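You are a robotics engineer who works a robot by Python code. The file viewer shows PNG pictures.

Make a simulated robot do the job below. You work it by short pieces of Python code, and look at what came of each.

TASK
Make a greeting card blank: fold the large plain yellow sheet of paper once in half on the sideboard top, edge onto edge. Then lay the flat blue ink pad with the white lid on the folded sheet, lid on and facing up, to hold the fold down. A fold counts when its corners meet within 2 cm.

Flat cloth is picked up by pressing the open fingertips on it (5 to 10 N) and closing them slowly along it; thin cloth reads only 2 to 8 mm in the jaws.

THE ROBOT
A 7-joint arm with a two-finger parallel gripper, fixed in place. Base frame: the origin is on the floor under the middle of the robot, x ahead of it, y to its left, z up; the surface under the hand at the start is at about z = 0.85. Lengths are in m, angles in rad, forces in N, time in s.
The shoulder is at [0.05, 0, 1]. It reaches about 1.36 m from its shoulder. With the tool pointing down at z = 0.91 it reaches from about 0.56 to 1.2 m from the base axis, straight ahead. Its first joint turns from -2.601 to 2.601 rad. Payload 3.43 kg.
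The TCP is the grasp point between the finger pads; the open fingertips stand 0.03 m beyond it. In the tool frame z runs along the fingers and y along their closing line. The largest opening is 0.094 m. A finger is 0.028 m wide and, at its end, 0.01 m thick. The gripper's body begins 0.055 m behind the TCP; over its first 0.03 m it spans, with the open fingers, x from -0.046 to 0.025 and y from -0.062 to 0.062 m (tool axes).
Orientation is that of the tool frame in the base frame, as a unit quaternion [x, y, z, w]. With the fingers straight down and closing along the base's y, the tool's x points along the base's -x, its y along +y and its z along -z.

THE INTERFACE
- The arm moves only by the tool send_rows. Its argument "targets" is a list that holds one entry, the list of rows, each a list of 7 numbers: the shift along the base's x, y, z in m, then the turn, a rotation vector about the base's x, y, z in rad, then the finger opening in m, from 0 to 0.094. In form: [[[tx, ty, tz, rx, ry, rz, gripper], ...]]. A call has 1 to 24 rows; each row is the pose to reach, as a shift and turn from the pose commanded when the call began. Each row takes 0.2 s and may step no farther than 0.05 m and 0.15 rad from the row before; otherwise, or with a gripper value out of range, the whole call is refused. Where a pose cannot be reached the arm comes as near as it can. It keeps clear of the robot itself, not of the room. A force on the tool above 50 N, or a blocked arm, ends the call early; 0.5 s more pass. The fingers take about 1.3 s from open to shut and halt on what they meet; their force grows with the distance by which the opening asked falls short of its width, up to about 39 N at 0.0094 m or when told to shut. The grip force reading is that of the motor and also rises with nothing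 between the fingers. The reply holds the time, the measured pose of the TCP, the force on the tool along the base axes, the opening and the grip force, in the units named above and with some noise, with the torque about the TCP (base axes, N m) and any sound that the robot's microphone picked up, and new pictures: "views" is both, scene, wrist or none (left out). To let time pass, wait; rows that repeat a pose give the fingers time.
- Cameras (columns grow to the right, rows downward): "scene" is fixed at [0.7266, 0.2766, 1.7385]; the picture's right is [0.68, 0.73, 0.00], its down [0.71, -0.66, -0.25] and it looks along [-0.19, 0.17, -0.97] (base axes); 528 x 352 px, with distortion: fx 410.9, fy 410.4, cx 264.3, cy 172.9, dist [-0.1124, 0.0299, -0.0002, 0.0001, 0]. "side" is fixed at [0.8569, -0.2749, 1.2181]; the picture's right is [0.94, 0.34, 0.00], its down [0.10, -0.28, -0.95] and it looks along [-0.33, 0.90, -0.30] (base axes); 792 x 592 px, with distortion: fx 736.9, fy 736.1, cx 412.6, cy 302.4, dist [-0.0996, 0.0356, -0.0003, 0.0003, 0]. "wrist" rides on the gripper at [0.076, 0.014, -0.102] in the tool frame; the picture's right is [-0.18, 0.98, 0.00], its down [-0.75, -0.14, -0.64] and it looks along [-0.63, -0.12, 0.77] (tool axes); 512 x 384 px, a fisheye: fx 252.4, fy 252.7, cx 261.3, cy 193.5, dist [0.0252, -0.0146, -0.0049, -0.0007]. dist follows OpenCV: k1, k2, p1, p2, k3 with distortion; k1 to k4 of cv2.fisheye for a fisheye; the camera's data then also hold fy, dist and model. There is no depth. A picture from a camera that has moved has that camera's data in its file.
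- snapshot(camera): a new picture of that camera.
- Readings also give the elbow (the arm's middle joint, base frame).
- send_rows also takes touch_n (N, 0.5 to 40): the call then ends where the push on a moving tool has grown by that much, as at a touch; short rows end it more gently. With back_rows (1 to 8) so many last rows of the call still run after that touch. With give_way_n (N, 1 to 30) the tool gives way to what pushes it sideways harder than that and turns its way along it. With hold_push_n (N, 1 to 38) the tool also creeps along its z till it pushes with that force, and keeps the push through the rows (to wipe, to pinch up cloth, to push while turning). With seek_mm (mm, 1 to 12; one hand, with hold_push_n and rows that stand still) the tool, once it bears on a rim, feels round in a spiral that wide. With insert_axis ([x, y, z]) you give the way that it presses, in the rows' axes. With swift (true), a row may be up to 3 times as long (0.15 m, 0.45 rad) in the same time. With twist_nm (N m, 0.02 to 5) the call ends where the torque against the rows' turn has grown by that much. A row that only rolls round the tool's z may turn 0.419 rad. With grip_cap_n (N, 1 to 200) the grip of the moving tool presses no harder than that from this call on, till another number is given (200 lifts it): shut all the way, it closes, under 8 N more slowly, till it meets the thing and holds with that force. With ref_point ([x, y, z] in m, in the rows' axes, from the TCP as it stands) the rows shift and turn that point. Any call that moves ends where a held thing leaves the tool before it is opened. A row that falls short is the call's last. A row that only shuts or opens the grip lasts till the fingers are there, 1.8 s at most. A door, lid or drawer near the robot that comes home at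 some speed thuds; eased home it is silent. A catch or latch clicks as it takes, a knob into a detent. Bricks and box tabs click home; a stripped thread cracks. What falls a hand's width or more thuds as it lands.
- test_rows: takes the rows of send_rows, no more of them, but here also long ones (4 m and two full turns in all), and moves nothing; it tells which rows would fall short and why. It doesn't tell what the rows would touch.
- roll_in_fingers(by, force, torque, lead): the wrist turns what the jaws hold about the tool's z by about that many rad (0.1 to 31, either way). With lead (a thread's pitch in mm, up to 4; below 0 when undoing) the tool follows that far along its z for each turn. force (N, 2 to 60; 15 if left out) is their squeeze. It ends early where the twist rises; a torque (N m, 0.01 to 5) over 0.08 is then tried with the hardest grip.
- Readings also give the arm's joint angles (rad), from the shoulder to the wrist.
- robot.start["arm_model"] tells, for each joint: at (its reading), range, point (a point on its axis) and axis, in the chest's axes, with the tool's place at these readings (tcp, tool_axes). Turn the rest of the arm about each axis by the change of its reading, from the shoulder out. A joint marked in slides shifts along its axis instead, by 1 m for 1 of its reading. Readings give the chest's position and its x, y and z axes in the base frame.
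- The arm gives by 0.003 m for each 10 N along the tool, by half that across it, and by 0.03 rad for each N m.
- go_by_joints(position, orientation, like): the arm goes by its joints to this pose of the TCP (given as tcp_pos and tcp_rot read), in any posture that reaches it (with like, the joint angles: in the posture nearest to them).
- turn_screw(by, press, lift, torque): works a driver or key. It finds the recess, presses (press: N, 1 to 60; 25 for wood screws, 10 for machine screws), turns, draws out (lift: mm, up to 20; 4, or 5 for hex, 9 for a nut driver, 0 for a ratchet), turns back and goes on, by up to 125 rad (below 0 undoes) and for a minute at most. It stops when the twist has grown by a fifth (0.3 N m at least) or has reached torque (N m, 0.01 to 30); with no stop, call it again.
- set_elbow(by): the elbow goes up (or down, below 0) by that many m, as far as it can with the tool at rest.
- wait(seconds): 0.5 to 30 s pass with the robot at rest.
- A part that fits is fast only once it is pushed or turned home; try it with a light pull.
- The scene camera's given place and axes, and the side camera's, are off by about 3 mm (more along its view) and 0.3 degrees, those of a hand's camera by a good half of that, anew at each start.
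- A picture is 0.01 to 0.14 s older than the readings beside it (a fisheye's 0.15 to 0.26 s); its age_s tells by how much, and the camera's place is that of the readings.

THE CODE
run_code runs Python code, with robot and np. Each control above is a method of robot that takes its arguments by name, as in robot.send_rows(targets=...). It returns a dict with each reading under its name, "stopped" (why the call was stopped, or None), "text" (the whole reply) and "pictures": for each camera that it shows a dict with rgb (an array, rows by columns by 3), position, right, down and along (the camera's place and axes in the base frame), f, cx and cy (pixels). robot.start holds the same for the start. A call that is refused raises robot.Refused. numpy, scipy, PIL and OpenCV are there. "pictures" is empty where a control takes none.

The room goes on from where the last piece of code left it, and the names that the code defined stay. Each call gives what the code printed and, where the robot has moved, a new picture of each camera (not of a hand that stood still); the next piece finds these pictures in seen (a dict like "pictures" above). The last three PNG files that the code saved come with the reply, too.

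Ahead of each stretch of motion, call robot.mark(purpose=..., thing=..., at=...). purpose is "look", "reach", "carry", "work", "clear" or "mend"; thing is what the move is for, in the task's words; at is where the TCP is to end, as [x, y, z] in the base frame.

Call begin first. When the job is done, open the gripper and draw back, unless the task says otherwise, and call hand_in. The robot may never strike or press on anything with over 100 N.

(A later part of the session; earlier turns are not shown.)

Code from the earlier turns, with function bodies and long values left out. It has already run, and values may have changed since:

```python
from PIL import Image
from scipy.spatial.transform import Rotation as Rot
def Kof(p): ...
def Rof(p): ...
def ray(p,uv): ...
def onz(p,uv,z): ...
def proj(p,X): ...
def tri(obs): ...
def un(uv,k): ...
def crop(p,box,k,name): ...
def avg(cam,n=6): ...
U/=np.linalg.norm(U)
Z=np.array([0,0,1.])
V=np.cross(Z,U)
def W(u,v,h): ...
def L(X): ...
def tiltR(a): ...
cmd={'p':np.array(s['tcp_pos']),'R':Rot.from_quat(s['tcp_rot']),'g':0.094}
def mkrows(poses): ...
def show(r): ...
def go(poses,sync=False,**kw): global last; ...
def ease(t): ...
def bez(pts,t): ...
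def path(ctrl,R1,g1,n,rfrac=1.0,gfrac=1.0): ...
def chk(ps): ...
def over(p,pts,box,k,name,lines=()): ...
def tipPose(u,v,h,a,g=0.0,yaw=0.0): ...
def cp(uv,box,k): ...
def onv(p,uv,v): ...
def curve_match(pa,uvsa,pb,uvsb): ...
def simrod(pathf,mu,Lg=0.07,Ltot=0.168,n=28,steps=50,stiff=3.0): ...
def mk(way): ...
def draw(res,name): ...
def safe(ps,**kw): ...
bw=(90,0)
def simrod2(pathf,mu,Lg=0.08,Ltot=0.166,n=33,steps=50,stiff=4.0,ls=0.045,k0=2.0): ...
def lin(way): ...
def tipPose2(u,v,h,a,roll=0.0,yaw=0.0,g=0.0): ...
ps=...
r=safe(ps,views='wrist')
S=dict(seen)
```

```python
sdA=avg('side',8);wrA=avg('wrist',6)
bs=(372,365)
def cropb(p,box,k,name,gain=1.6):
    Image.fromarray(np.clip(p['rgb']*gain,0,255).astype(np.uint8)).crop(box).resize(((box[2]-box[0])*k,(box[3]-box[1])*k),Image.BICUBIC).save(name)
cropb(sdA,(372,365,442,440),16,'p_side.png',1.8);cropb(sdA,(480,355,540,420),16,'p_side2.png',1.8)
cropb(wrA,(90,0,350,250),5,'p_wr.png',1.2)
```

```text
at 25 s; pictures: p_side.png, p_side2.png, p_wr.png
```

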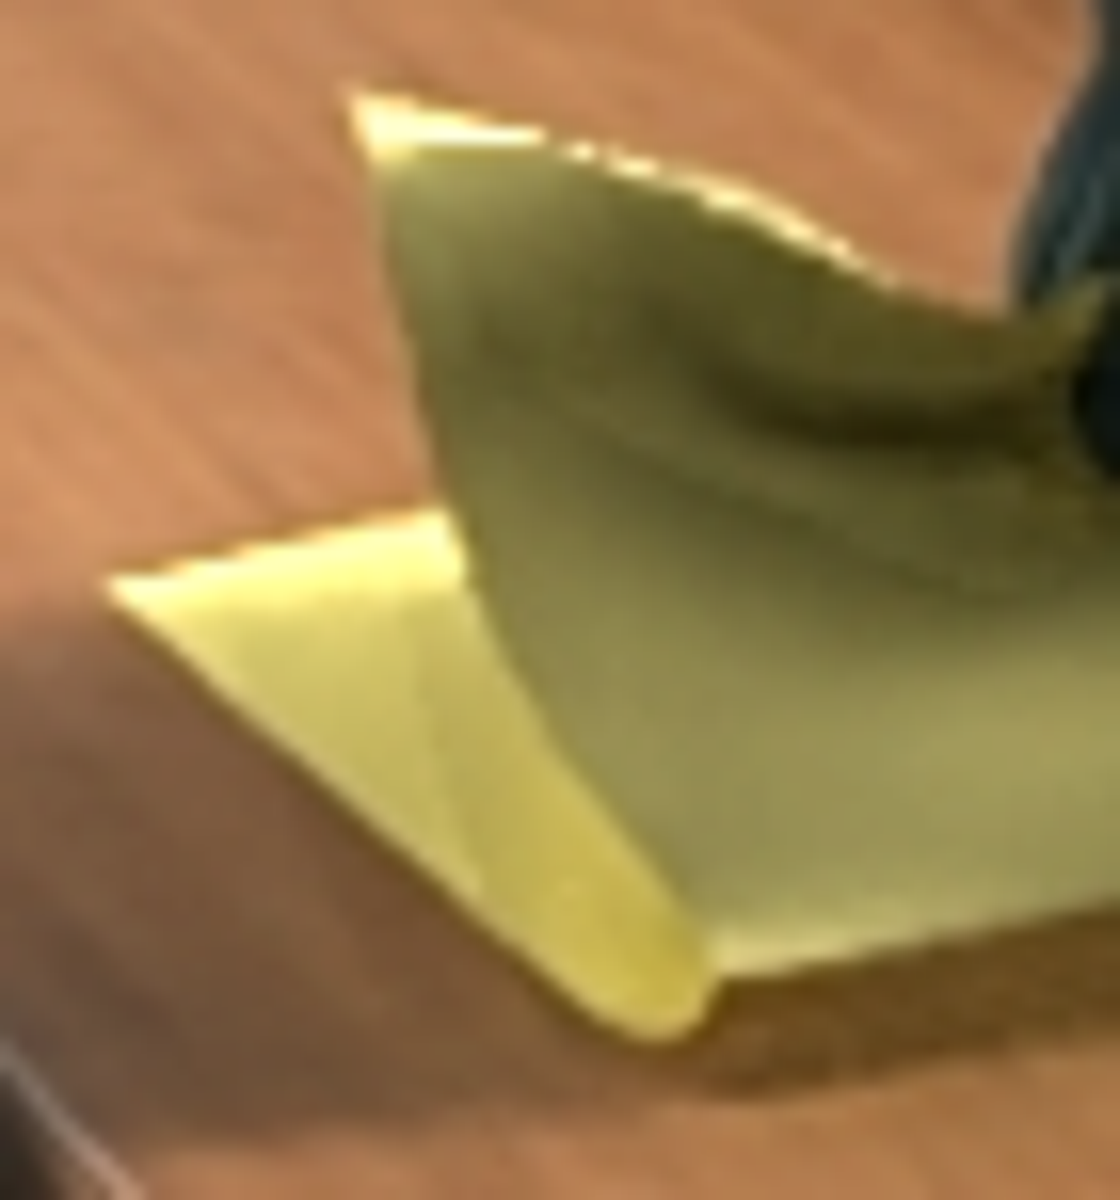

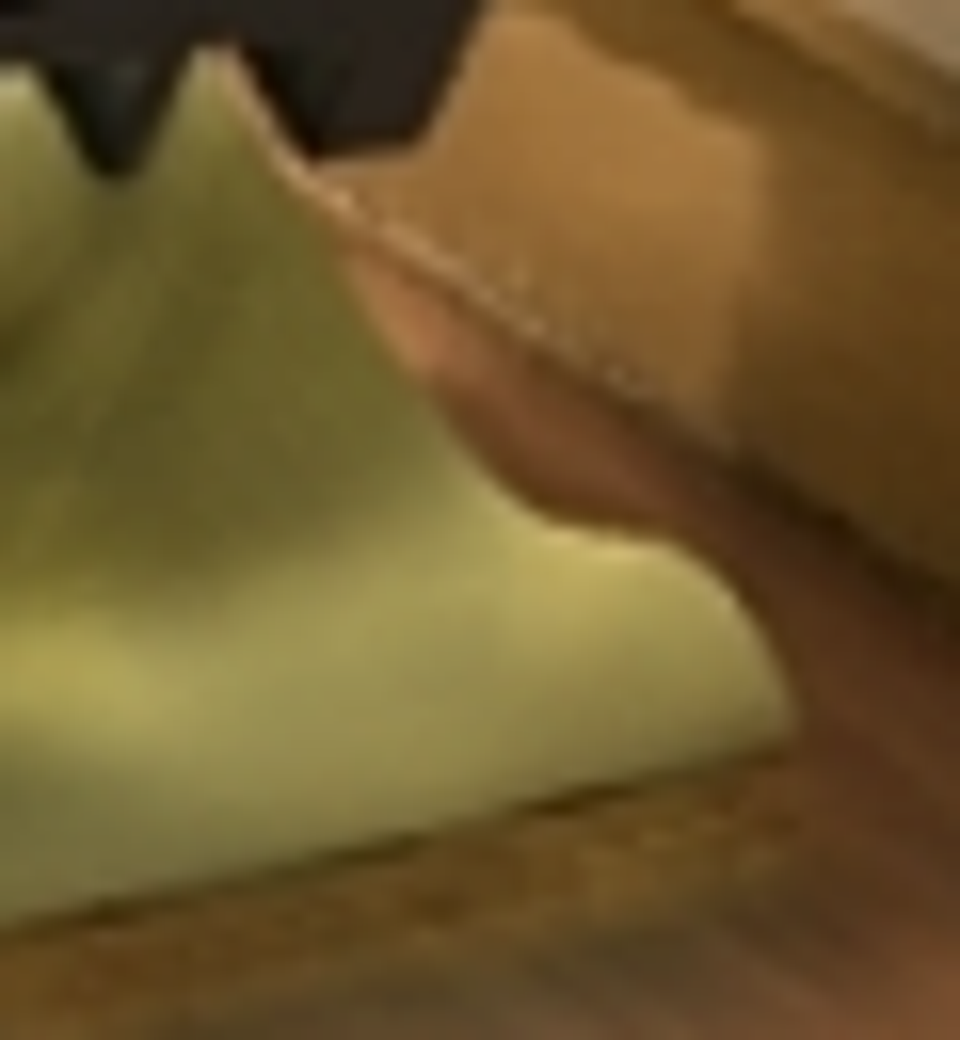

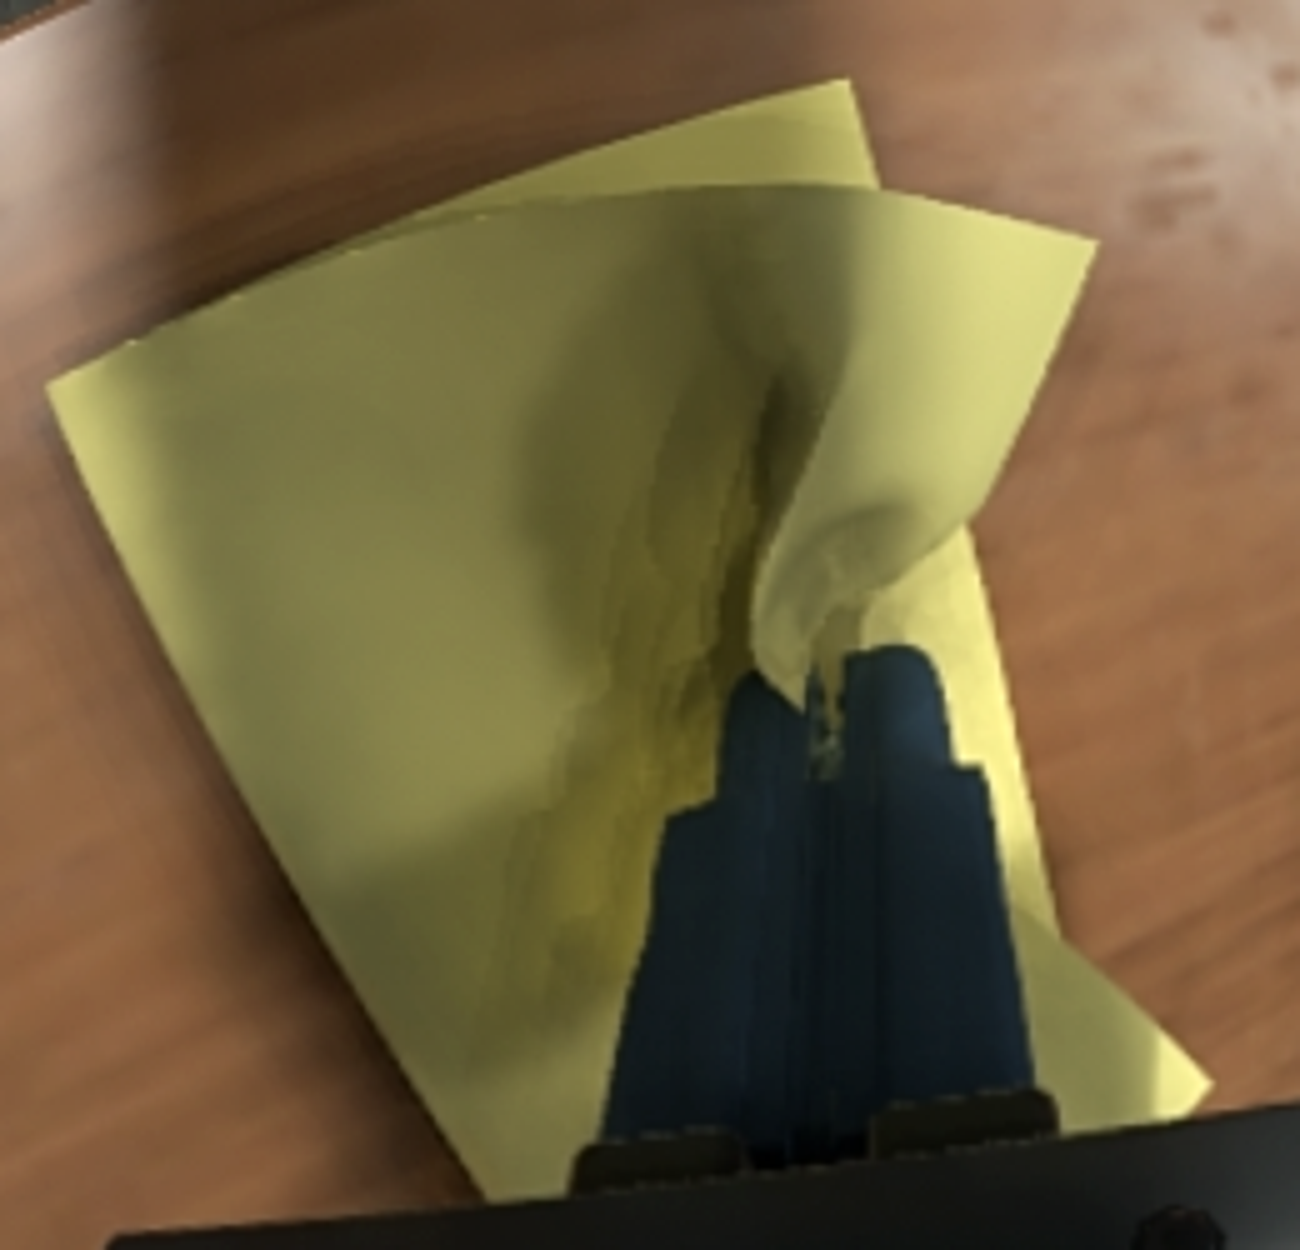

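```python
D=onz(sdA,cp((95,578),bs,16),.8515);D2=onz(sdA,cp((480,920),bs,16),.8515);print(L(D),L(D2),L(onz(sdA,cp((450,505),bs,16),.8515)))
d=(D2-D)/np.linalg.norm(D2-D);print(np.degrees(np.arctan2(d@V,d@U)))
for ang in (5.5,6.3,7):
    d=U*np.cos(np.radians(ang))+V*np.sin(np.radians(ang));n=np.cross(Z,d)
    pts=[]
    for x in [(95,578),(480,920),(600,1018),(655,1045),(700,1020),(722,975),(690,920),(600,810),(520,690)]:
        o,rr=ray(sdA,cp(x,bs,16));t=((D-o)@n)/(rr@n);X=o+t*rr;pts.append([(X-D)@d,X[2]-.85])
    pts=np.array(pts);print(ang,pts.round(4).tolist(),np.cumsum(np.linalg.norm(np.diff(pts,axis=0),axis=1)))
X,e=tri([(sdA,cp((722,975),bs,16)),(wrA,cp((46,385),bw,5))]);print('crease',L(X),e)
X,e=tri([(sdA,cp((340,85),bs,16)),(wrA,cp((1099,240),bw,5))]);print('A',L(X),e)
```

```text
[ 0.0973 -0.0081  0.0015] [ 0.1596 -0.0021  0.0015] [0.0951 0.0206 0.0015]
5.48048957050146
5.5 [[-0.0, 0.0015], [0.0625, 0.0015], [0.0805, 0.0021], [0.0885, 0.0037], [0.095, 0.0085], [0.0981, 0.0132], [0.0935, 0.0152], [0.0806, 0.0177], [0.0688, 0.0216]] [0.0625 0.0805 0.0887 0.0967 0.1024 0.1073 0.1205 0.1329]
6.3 [[-0.0, 0.0015], [0.0609, 0.0005], [0.0784, 0.0009], [0.0862, 0.0024], [0.0925, 0.0071], [0.0956, 0.0118], [0.0911, 0.0139], [0.0785, 0.0165], [0.0669, 0.0206]] [0.0609 0.0784 0.0864 0.0942 0.0998 0.1047 0.1177 0.1299]
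7 [[0.0, 0.0015], [0.0595, -0.0003], [0.0767, -0.0001], [0.0843, 0.0013], [0.0905, 0.0059], [0.0935, 0.0106], [0.0891, 0.0127], [0.0767, 0.0155], [0.0654, 0.0197]] [0.0595 0.0767 0.0845 0.0922 0.0977 0.1026 0.1153 0.1274]
crease [0.1941 0.0014 0.0128] [0.0002, 0.0002]
A [0.0948 0.0123 0.0364] [0.0, 0.0]
at 25 s; pictures: none, as the robot has not moved
```

```python
ps=[]
for i in range(1,10):
    t=ease(i/9);g=0.034*np.clip((i-2)/6,0,1)
    ps.append(tipPose2(0.122+0.005*t,0.069,0.014-0.006*min(1,1.3*t),26*(1-t),-4*(1-t),3.5+2.5*t,g))
robot.mark(purpose='work',thing='large plain yellow sheet of paper',at=list(map(float,ps[-1][0])))
r=safe(ps)
if r: print(r['text'])
```

```text
max step 0.0016513659519247408 0.07679691705187498
t 26.9 stop None tcp [0.6257, 0.4825, 0.8888] tipL [0.1254 0.069  0.0088] F [0.7, 0.0, -0.1] T [0.02, -0.01, 0.03] w 0.0347 gf 0.0 q [-0.698, 1.688, 0.127, 0.127, 0.002, -1.688, -0.138]
time_s: 26.9
tcp_pos: [0.6257, 0.4825, 0.8888]
tcp_rot: [-0.406, 0.914, 0.001, 0.0]
contact_force: [0.7, 0.0, -0.1]
torque: [0.02, -0.01, 0.03]
width: 0.0347
grip_force: 0.0
joint angles: [-0.698, 1.688, 0.127, 0.127, 0.002, -1.688, -0.138]
elbow: [0.5494, 0.4188, 1.074]
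joints allow a turn about the tool's z of: [3.142, -2.793]
chest position: [-0.001, 0.0005, 0.9989]
chest axes: [[1.0, 0.0, 0.0], [0.0, 1.0, 0.0], [0.0, 0.0, 1.0]]
at 27 s; pictures: scene, wrist, side
```

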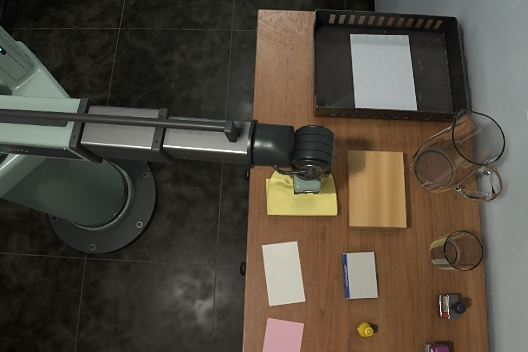

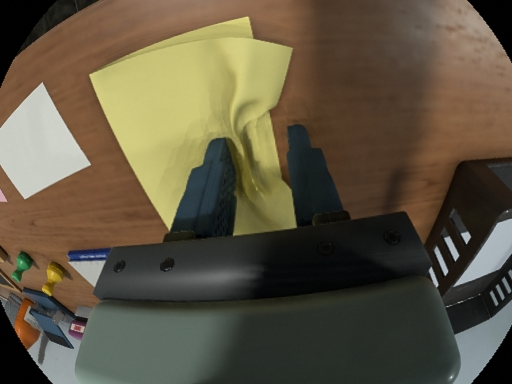

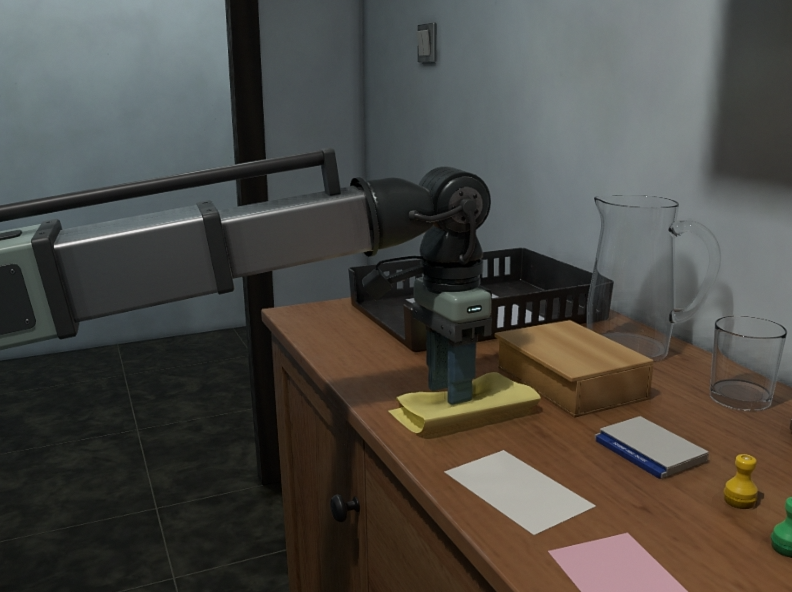

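```python
S=dict(seen)
bw=(70,0);bs=(375,350);bc=(255,150)
cropb(S['wrist'],(70,0,330,250),5,'p_wr.png',1.1);cropb(S['side'],(375,350,555,450),8,'p_side.png',1.4);crop(S['scene'],(255,150,350,230),12,'p_sc.png')
```

```text
at 27 s; pictures: p_wr.png, p_side.png, p_sc.png
```

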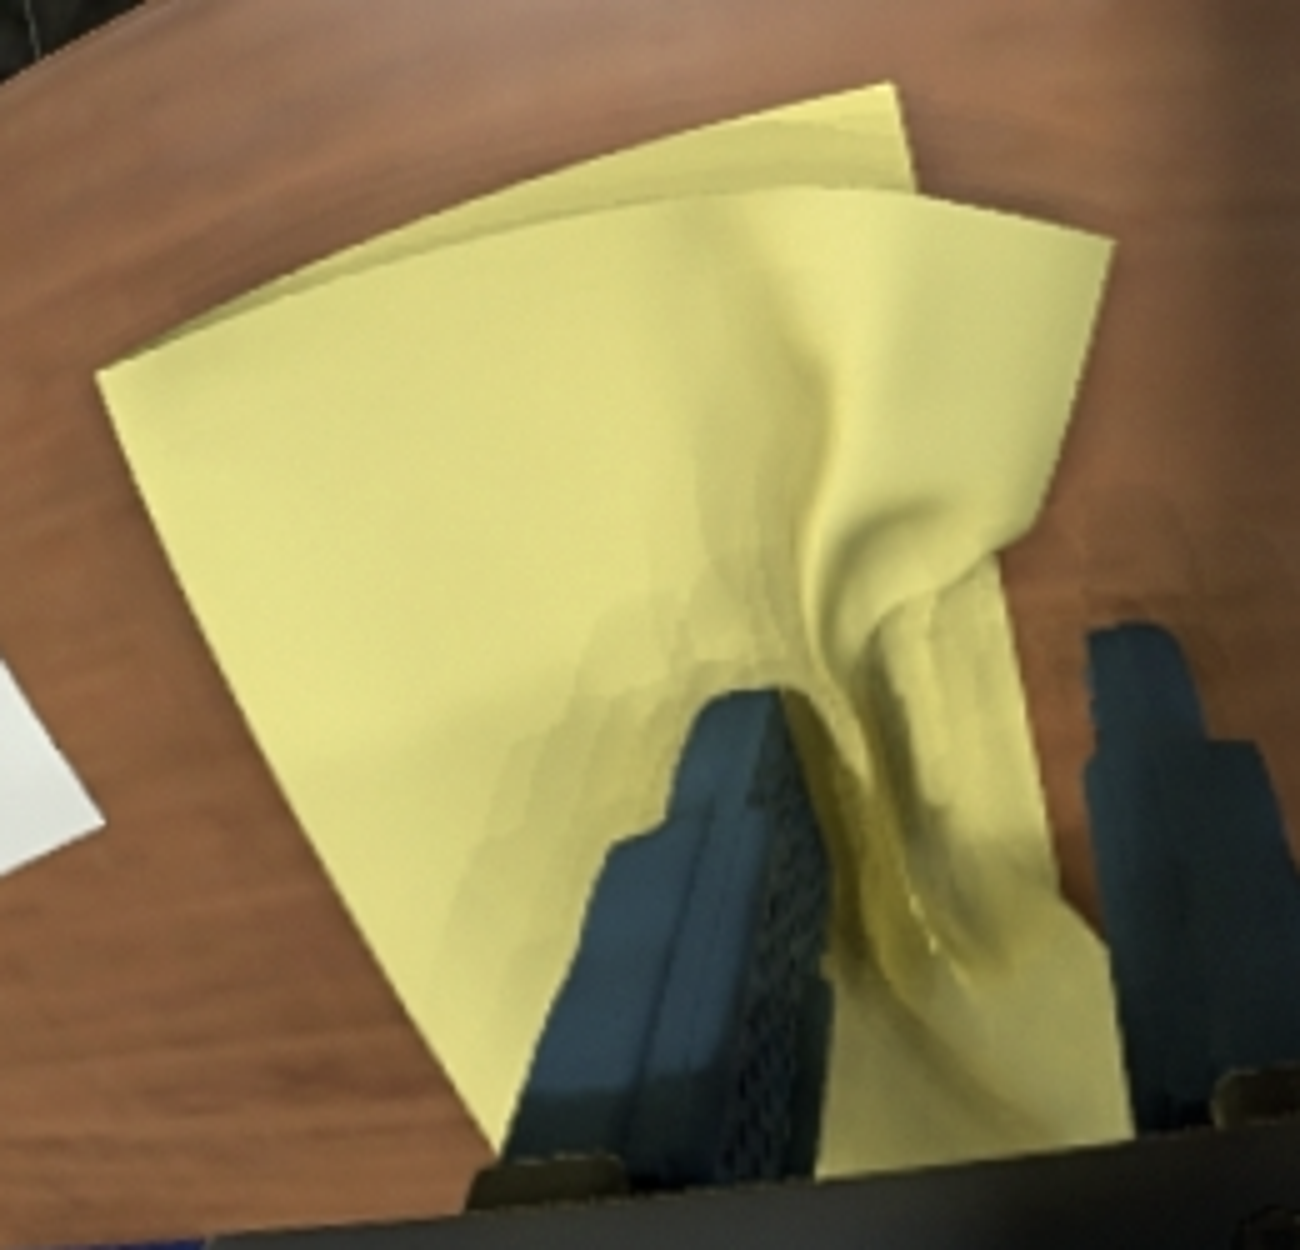

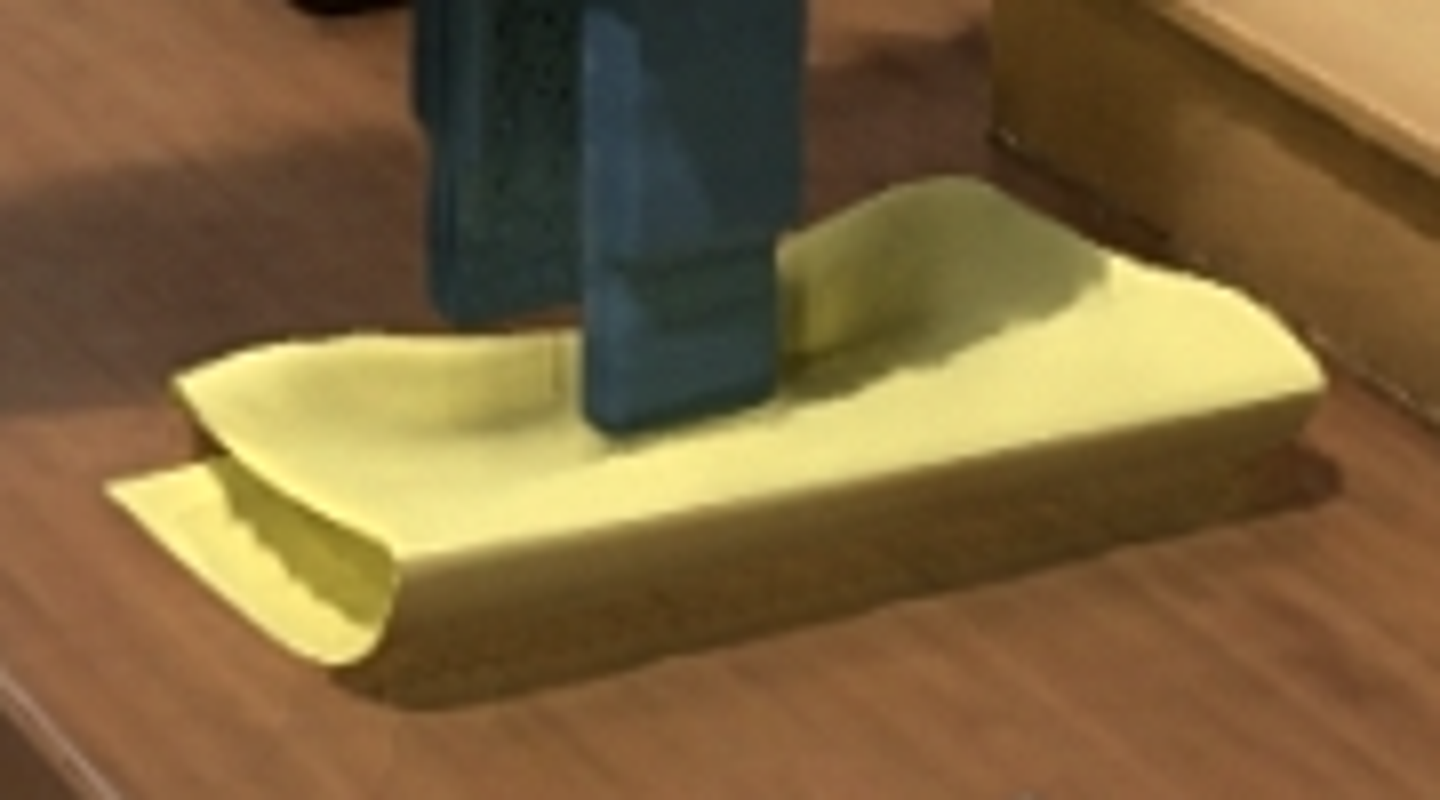

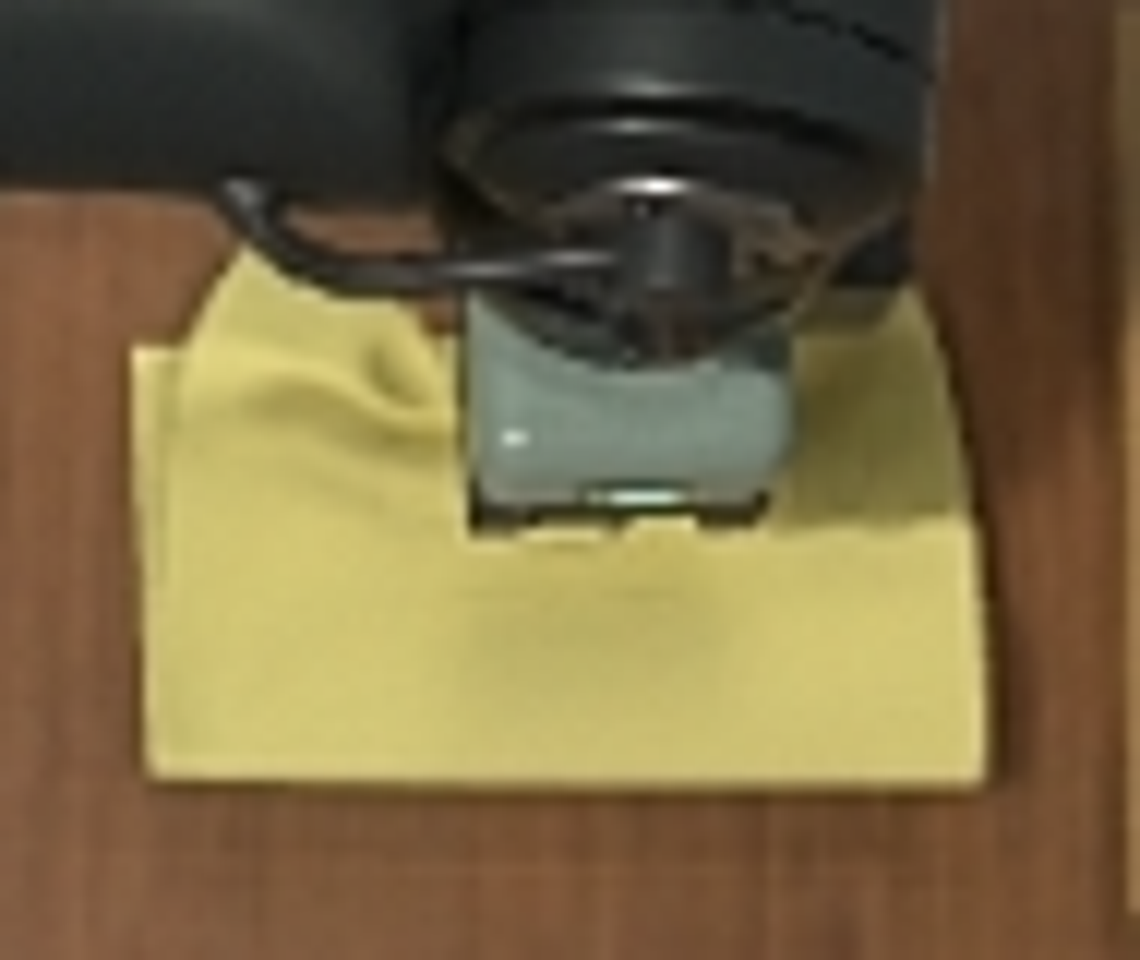

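```python
for uv in[(893,82),(918,192),(997,555),(1060,895)]: print('low edge',L(onz(S['wrist'],cp(uv,bw,5),.8515)))
print('D side',L(onz(S['side'],cp((103,487),bs,8),.8515)),'D scene',L(onz(S['scene'],cp((133,347),bc,12),.8515)))
X,e=tri([(S['side'],cp((400,558),bs,8)),(S['wrist'],cp((97,372),bw,5)),(S['scene'],cp((147,780),bc,12))]);print('crease1',L(X),e)
X,e=tri([(S['side'],cp((1327,385),bs,8)),(S['scene'],cp((990,783),bc,12))]);print('crease2',L(X),e)
X,e=tri([(S['wrist'],cp((1117,240),bw,5)),(S['scene'],cp((245,245),bc,12))]);print('A',L(X),e)
for uv in[(880,625),(905,720),(930,800),(990,900)]: print('ridge foot',L(onz(S['wrist'],cp(uv,bw,5),.857)))
print('inner finger corner',L(onz(S['wrist'],cp((778,688),bw,5),.8588)),'outer',L(onz(S['wrist'],cp((1088,632),bw,5),.8588)))
cropb(avg('wrist',5),(215,100,305,215),11,'p_wr.png',1.1)
```

```text
low edge [ 0.1264 -0.0075  0.0015]
low edge [0.125  0.0047 0.0015]
low edge [0.1198 0.0474 0.0015]
low edge [0.1144 0.0974 0.0015]
D side [ 0.1263 -0.0064  0.0015] D scene [ 0.1262 -0.0108  0.0015]
crease1 [0.21   0.0019 0.0263] [0.002, 0.0015, 0.0028]
crease2 [0.1975 0.1495 0.0205] [0.001, 0.001]
A [0.1064 0.0092 0.0107] [0.0012, 0.0012]
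ridge foot [0.1339 0.0527 0.007 ]
ridge foot [0.1323 0.0655 0.007 ]
ridge foot [0.1304 0.0771 0.007 ]
ridge foot [0.124  0.0934 0.007 ]
inner finger corner [0.1465 0.0588 0.0088] outer [0.1101 0.0547 0.0088]
at 27 s; pictures: p_wr.png
```

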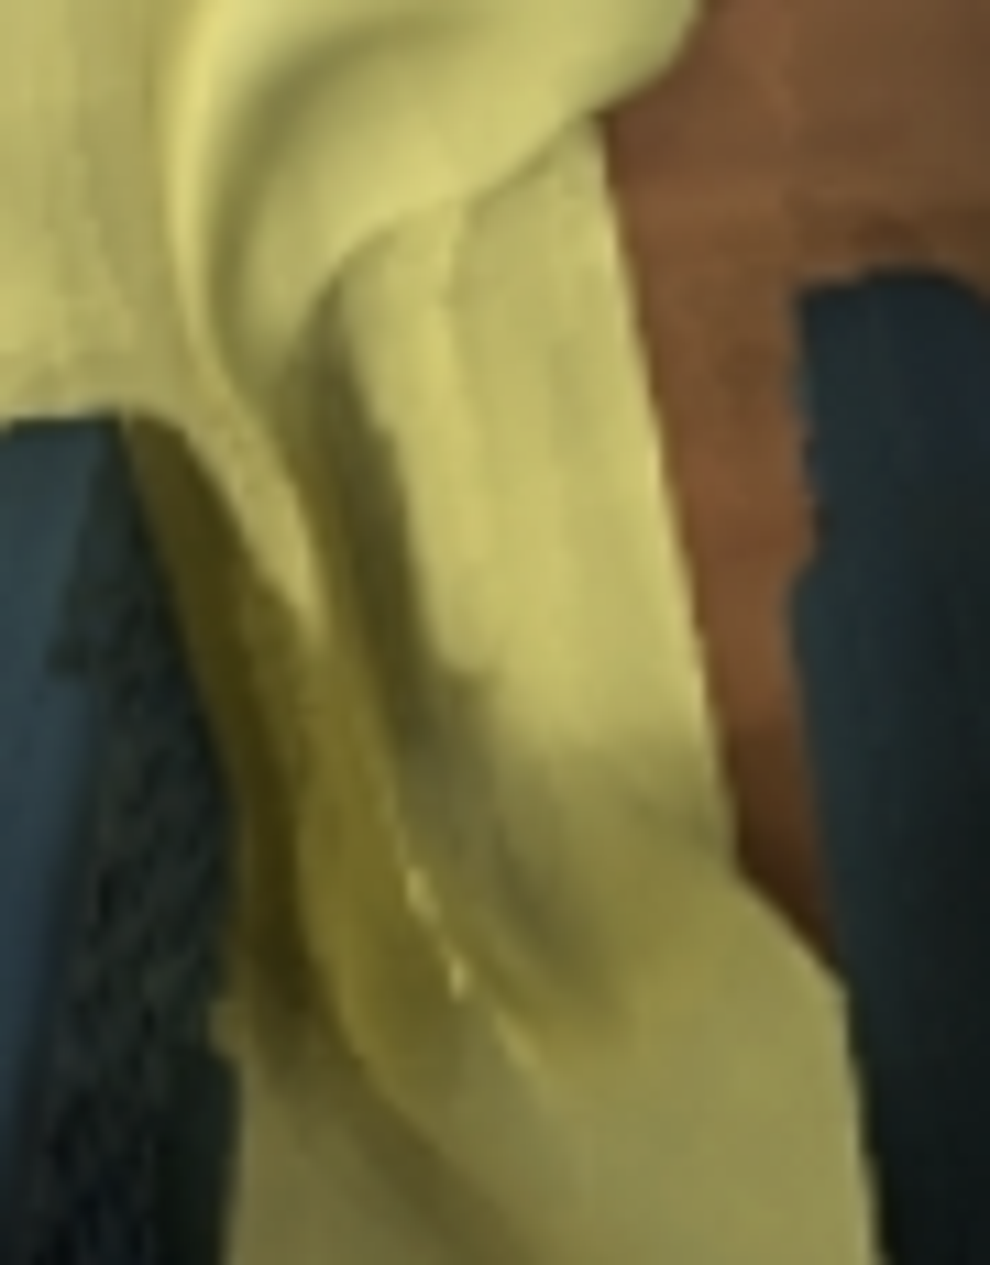

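```python
YAW=6.0
def axes(yaw): 
    c,s_=np.cos(np.radians(yaw)),np.sin(np.radians(yaw)); return U*c+V*s_,V*c-U*s_
U6,V6=axes(YAW)
def RR(a,yaw=None): return Rot.from_rotvec(Z*np.radians(YAW if yaw is None else yaw))*tiltR(np.radians(a))
def byFinger(Pt,a,g,side,off=0.0):
    # Pt: a point on the fingertip, 'off' behind its pad; side +1: finger toward the crease, -1: finger toward the open edge
    R=RR(a);return (Pt-R.apply([0,-side*(g/2+off),.03]),R,g)
Pin=W(0.127,0.069,0.008)+U6*0.017
ps=[byFinger(Pin,0,g,1) for g in np.linspace(0.034,0.002,8)[1:]]
robot.mark(purpose='mend',thing='large plain yellow sheet of paper',at=list(map(float,ps[-1][0]-Z*.005)))
r=safe(ps)
p0=cmd['p'].copy()
r=go([(p0-Z*d,RR(0),0.002) for d in (.003,.005,.007,.009)],touch_n=4,sync=True)
```

```text
max step 0.0022857142857143436 0.0
t 28.7 stop None tcp [0.638, 0.4717, 0.8886] tipL [0.1416 0.0709 0.0086] F [-0.8, -0.1, -0.6] T [0.03, 0.03, -0.01] w 0.0023 gf 3.9 q [-0.677, 1.688, 0.129, 0.129, 0.002, -1.688, -0.157]
t 30.2 stop stopped in row 4: the force on the tool changed by as much as was asked; the commanded pose now lies on the row's line, as far along as the tool got tcp [0.637, 0.4724, 0.8834] tipL [0.1405 0.0707 0.0034] F [0.3, 0.2, 1.0] T [-0.01, 0.03, 0.01] w 0.0019 gf 2.5 q [-0.677, 1.681, 0.129, 0.129, 0.002, -1.681, -0.157]
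at 30 s; pictures: scene, wrist, side
```

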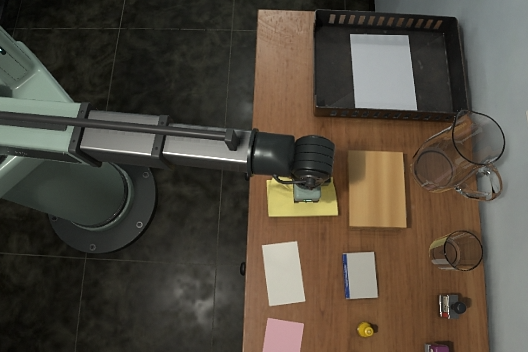

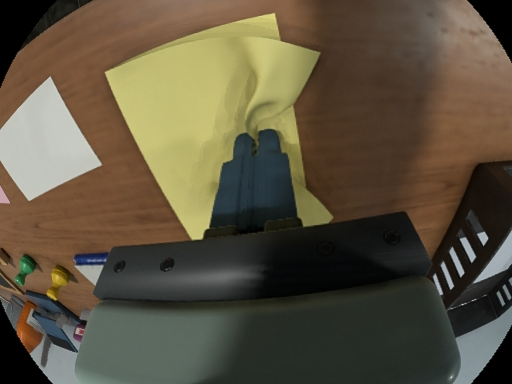

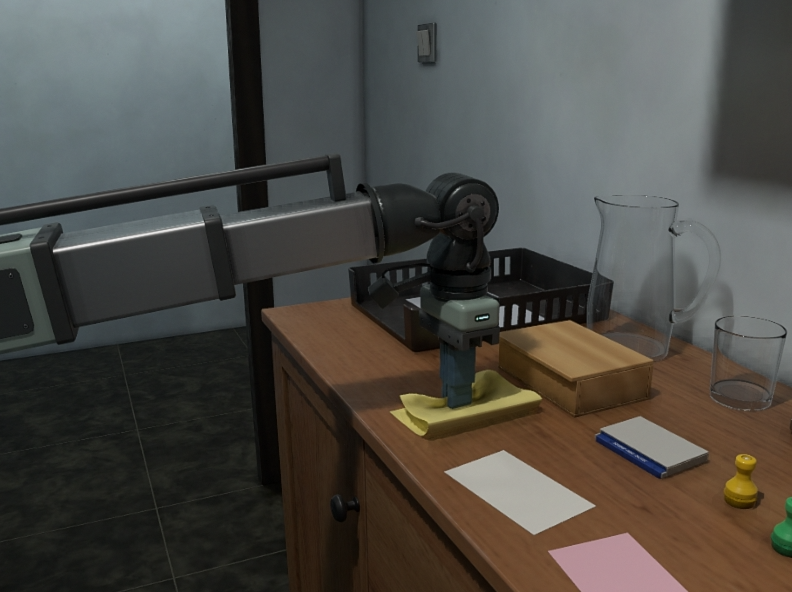

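```python
cropb(avg('wrist',5),(215,80,315,190),11,'p_wr.png',1.1)
```

```text
at 30 s; pictures: p_wr.png
```

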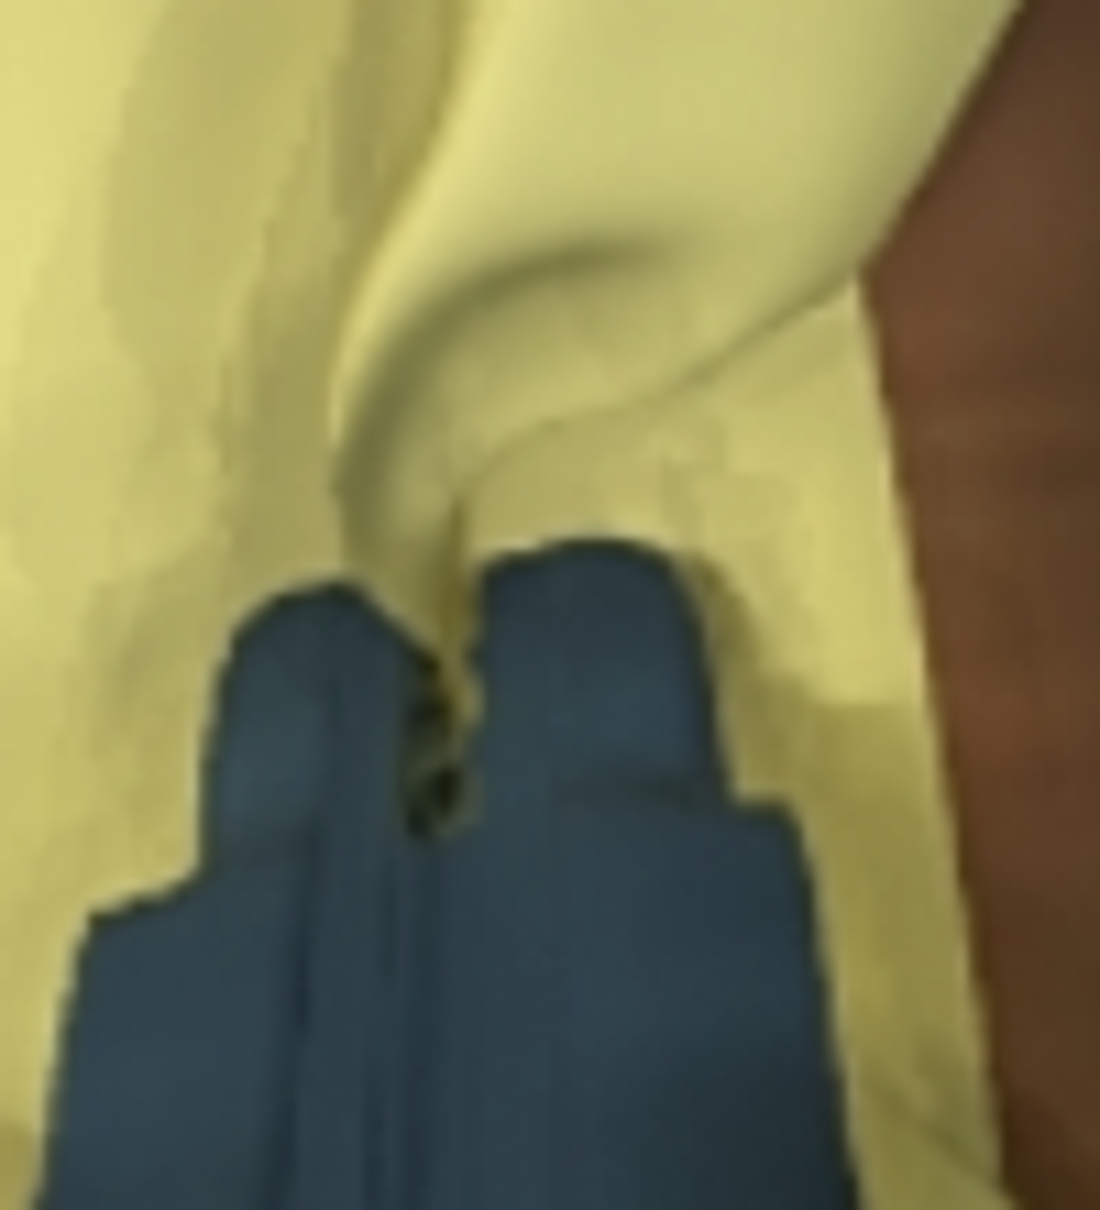

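```python
def byQ(Q,a,g,side=-1):
    R=RR(a);return (Q-R.apply([0,-side*(g/2+0.006),.026]),R,g)
Q=cmd['p']+RR(0).apply([0,0.001+0.006,.026]);print(L(Q))
ps=[]
for i,g in enumerate(np.linspace(0.002,0.070,15)[1:]):
    a=-25*ease(np.clip((i-1)/10,0,1));ps.append(byQ(Q,a,g))
robot.mark(purpose='work',thing='large plain yellow sheet of paper',at=list(map(float,ps[-1][0])))
r=safe(ps,hold_push_n=4,sync=True)
if r: print(r['text']);print('Q now',L(cmd['p']+cmd['R'].apply([0,r['width']/2+.006,.026])))
```

```text
[0.1335 0.0699 0.0074]
max step 0.0024285714285714544 0.06457718232379023
t 33.5 stop None tcp [0.6501, 0.4605, 0.8975] tipL [0.1705 0.0737 0.0202] F [-1.9, -0.2, 3.6] T [0.07, 0.12, -0.01] w 0.0707 gf 0.0 q [-0.763, 1.676, 0.126, 0.126, -0.428, -1.634, -0.108]
time_s: 33.5
tcp_pos: [0.6501, 0.4605, 0.8975]
tcp_rot: [-0.397, 0.893, -0.194, 0.088]
contact_force: [-1.9, -0.2, 3.6]
torque: [0.07, 0.12, -0.01]
width: 0.0707
grip_force: 0.0
joint angles: [-0.763, 1.676, 0.126, 0.126, -0.428, -1.634, -0.108]
elbow: [0.5201, 0.4479, 1.0695]
joints allow a turn about the tool's z of: [2.967, -2.793]
chest position: [-0.0011, 0.0005, 0.9989]
chest axes: [[1.0, 0.0, 0.0001], [0.0, 1.0, 0.0001], [-0.0001, -0.0001, 1.0]]
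Q now [0.1318 0.0696 0.0065]
at 33 s; pictures: scene, wrist, side
```

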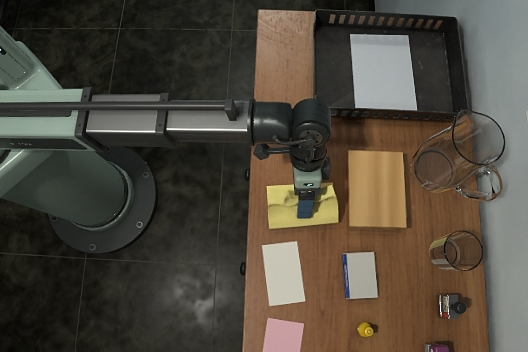

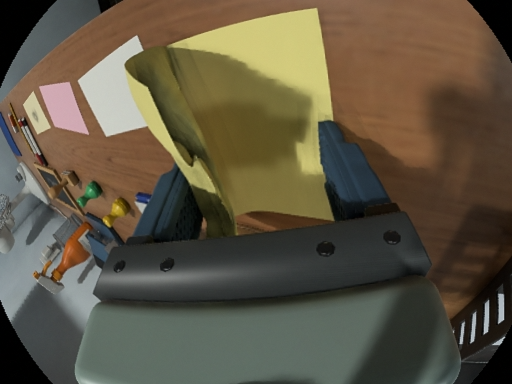

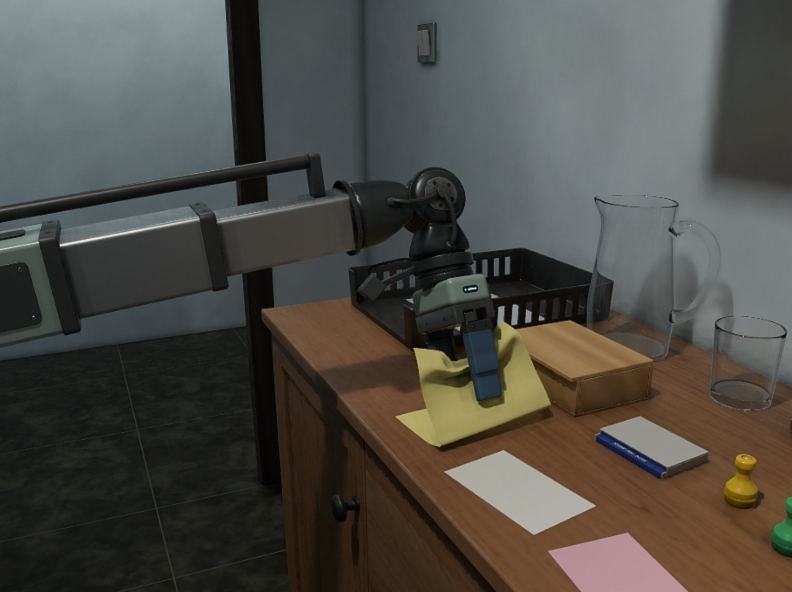

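```python
S=dict(seen)
bw=(100,0);bs=(385,310);bc=(255,160)
cropb(S['wrist'],(100,0,360,250),5,'p_wr.png',1.1);cropb(S['side'],(385,310,565,460),8,'p_side.png',1.4);crop(S['scene'],(255,160,350,240),12,'p_sc.png')
```

```text
at 33 s; pictures: p_wr.png, p_side.png, p_sc.png
```

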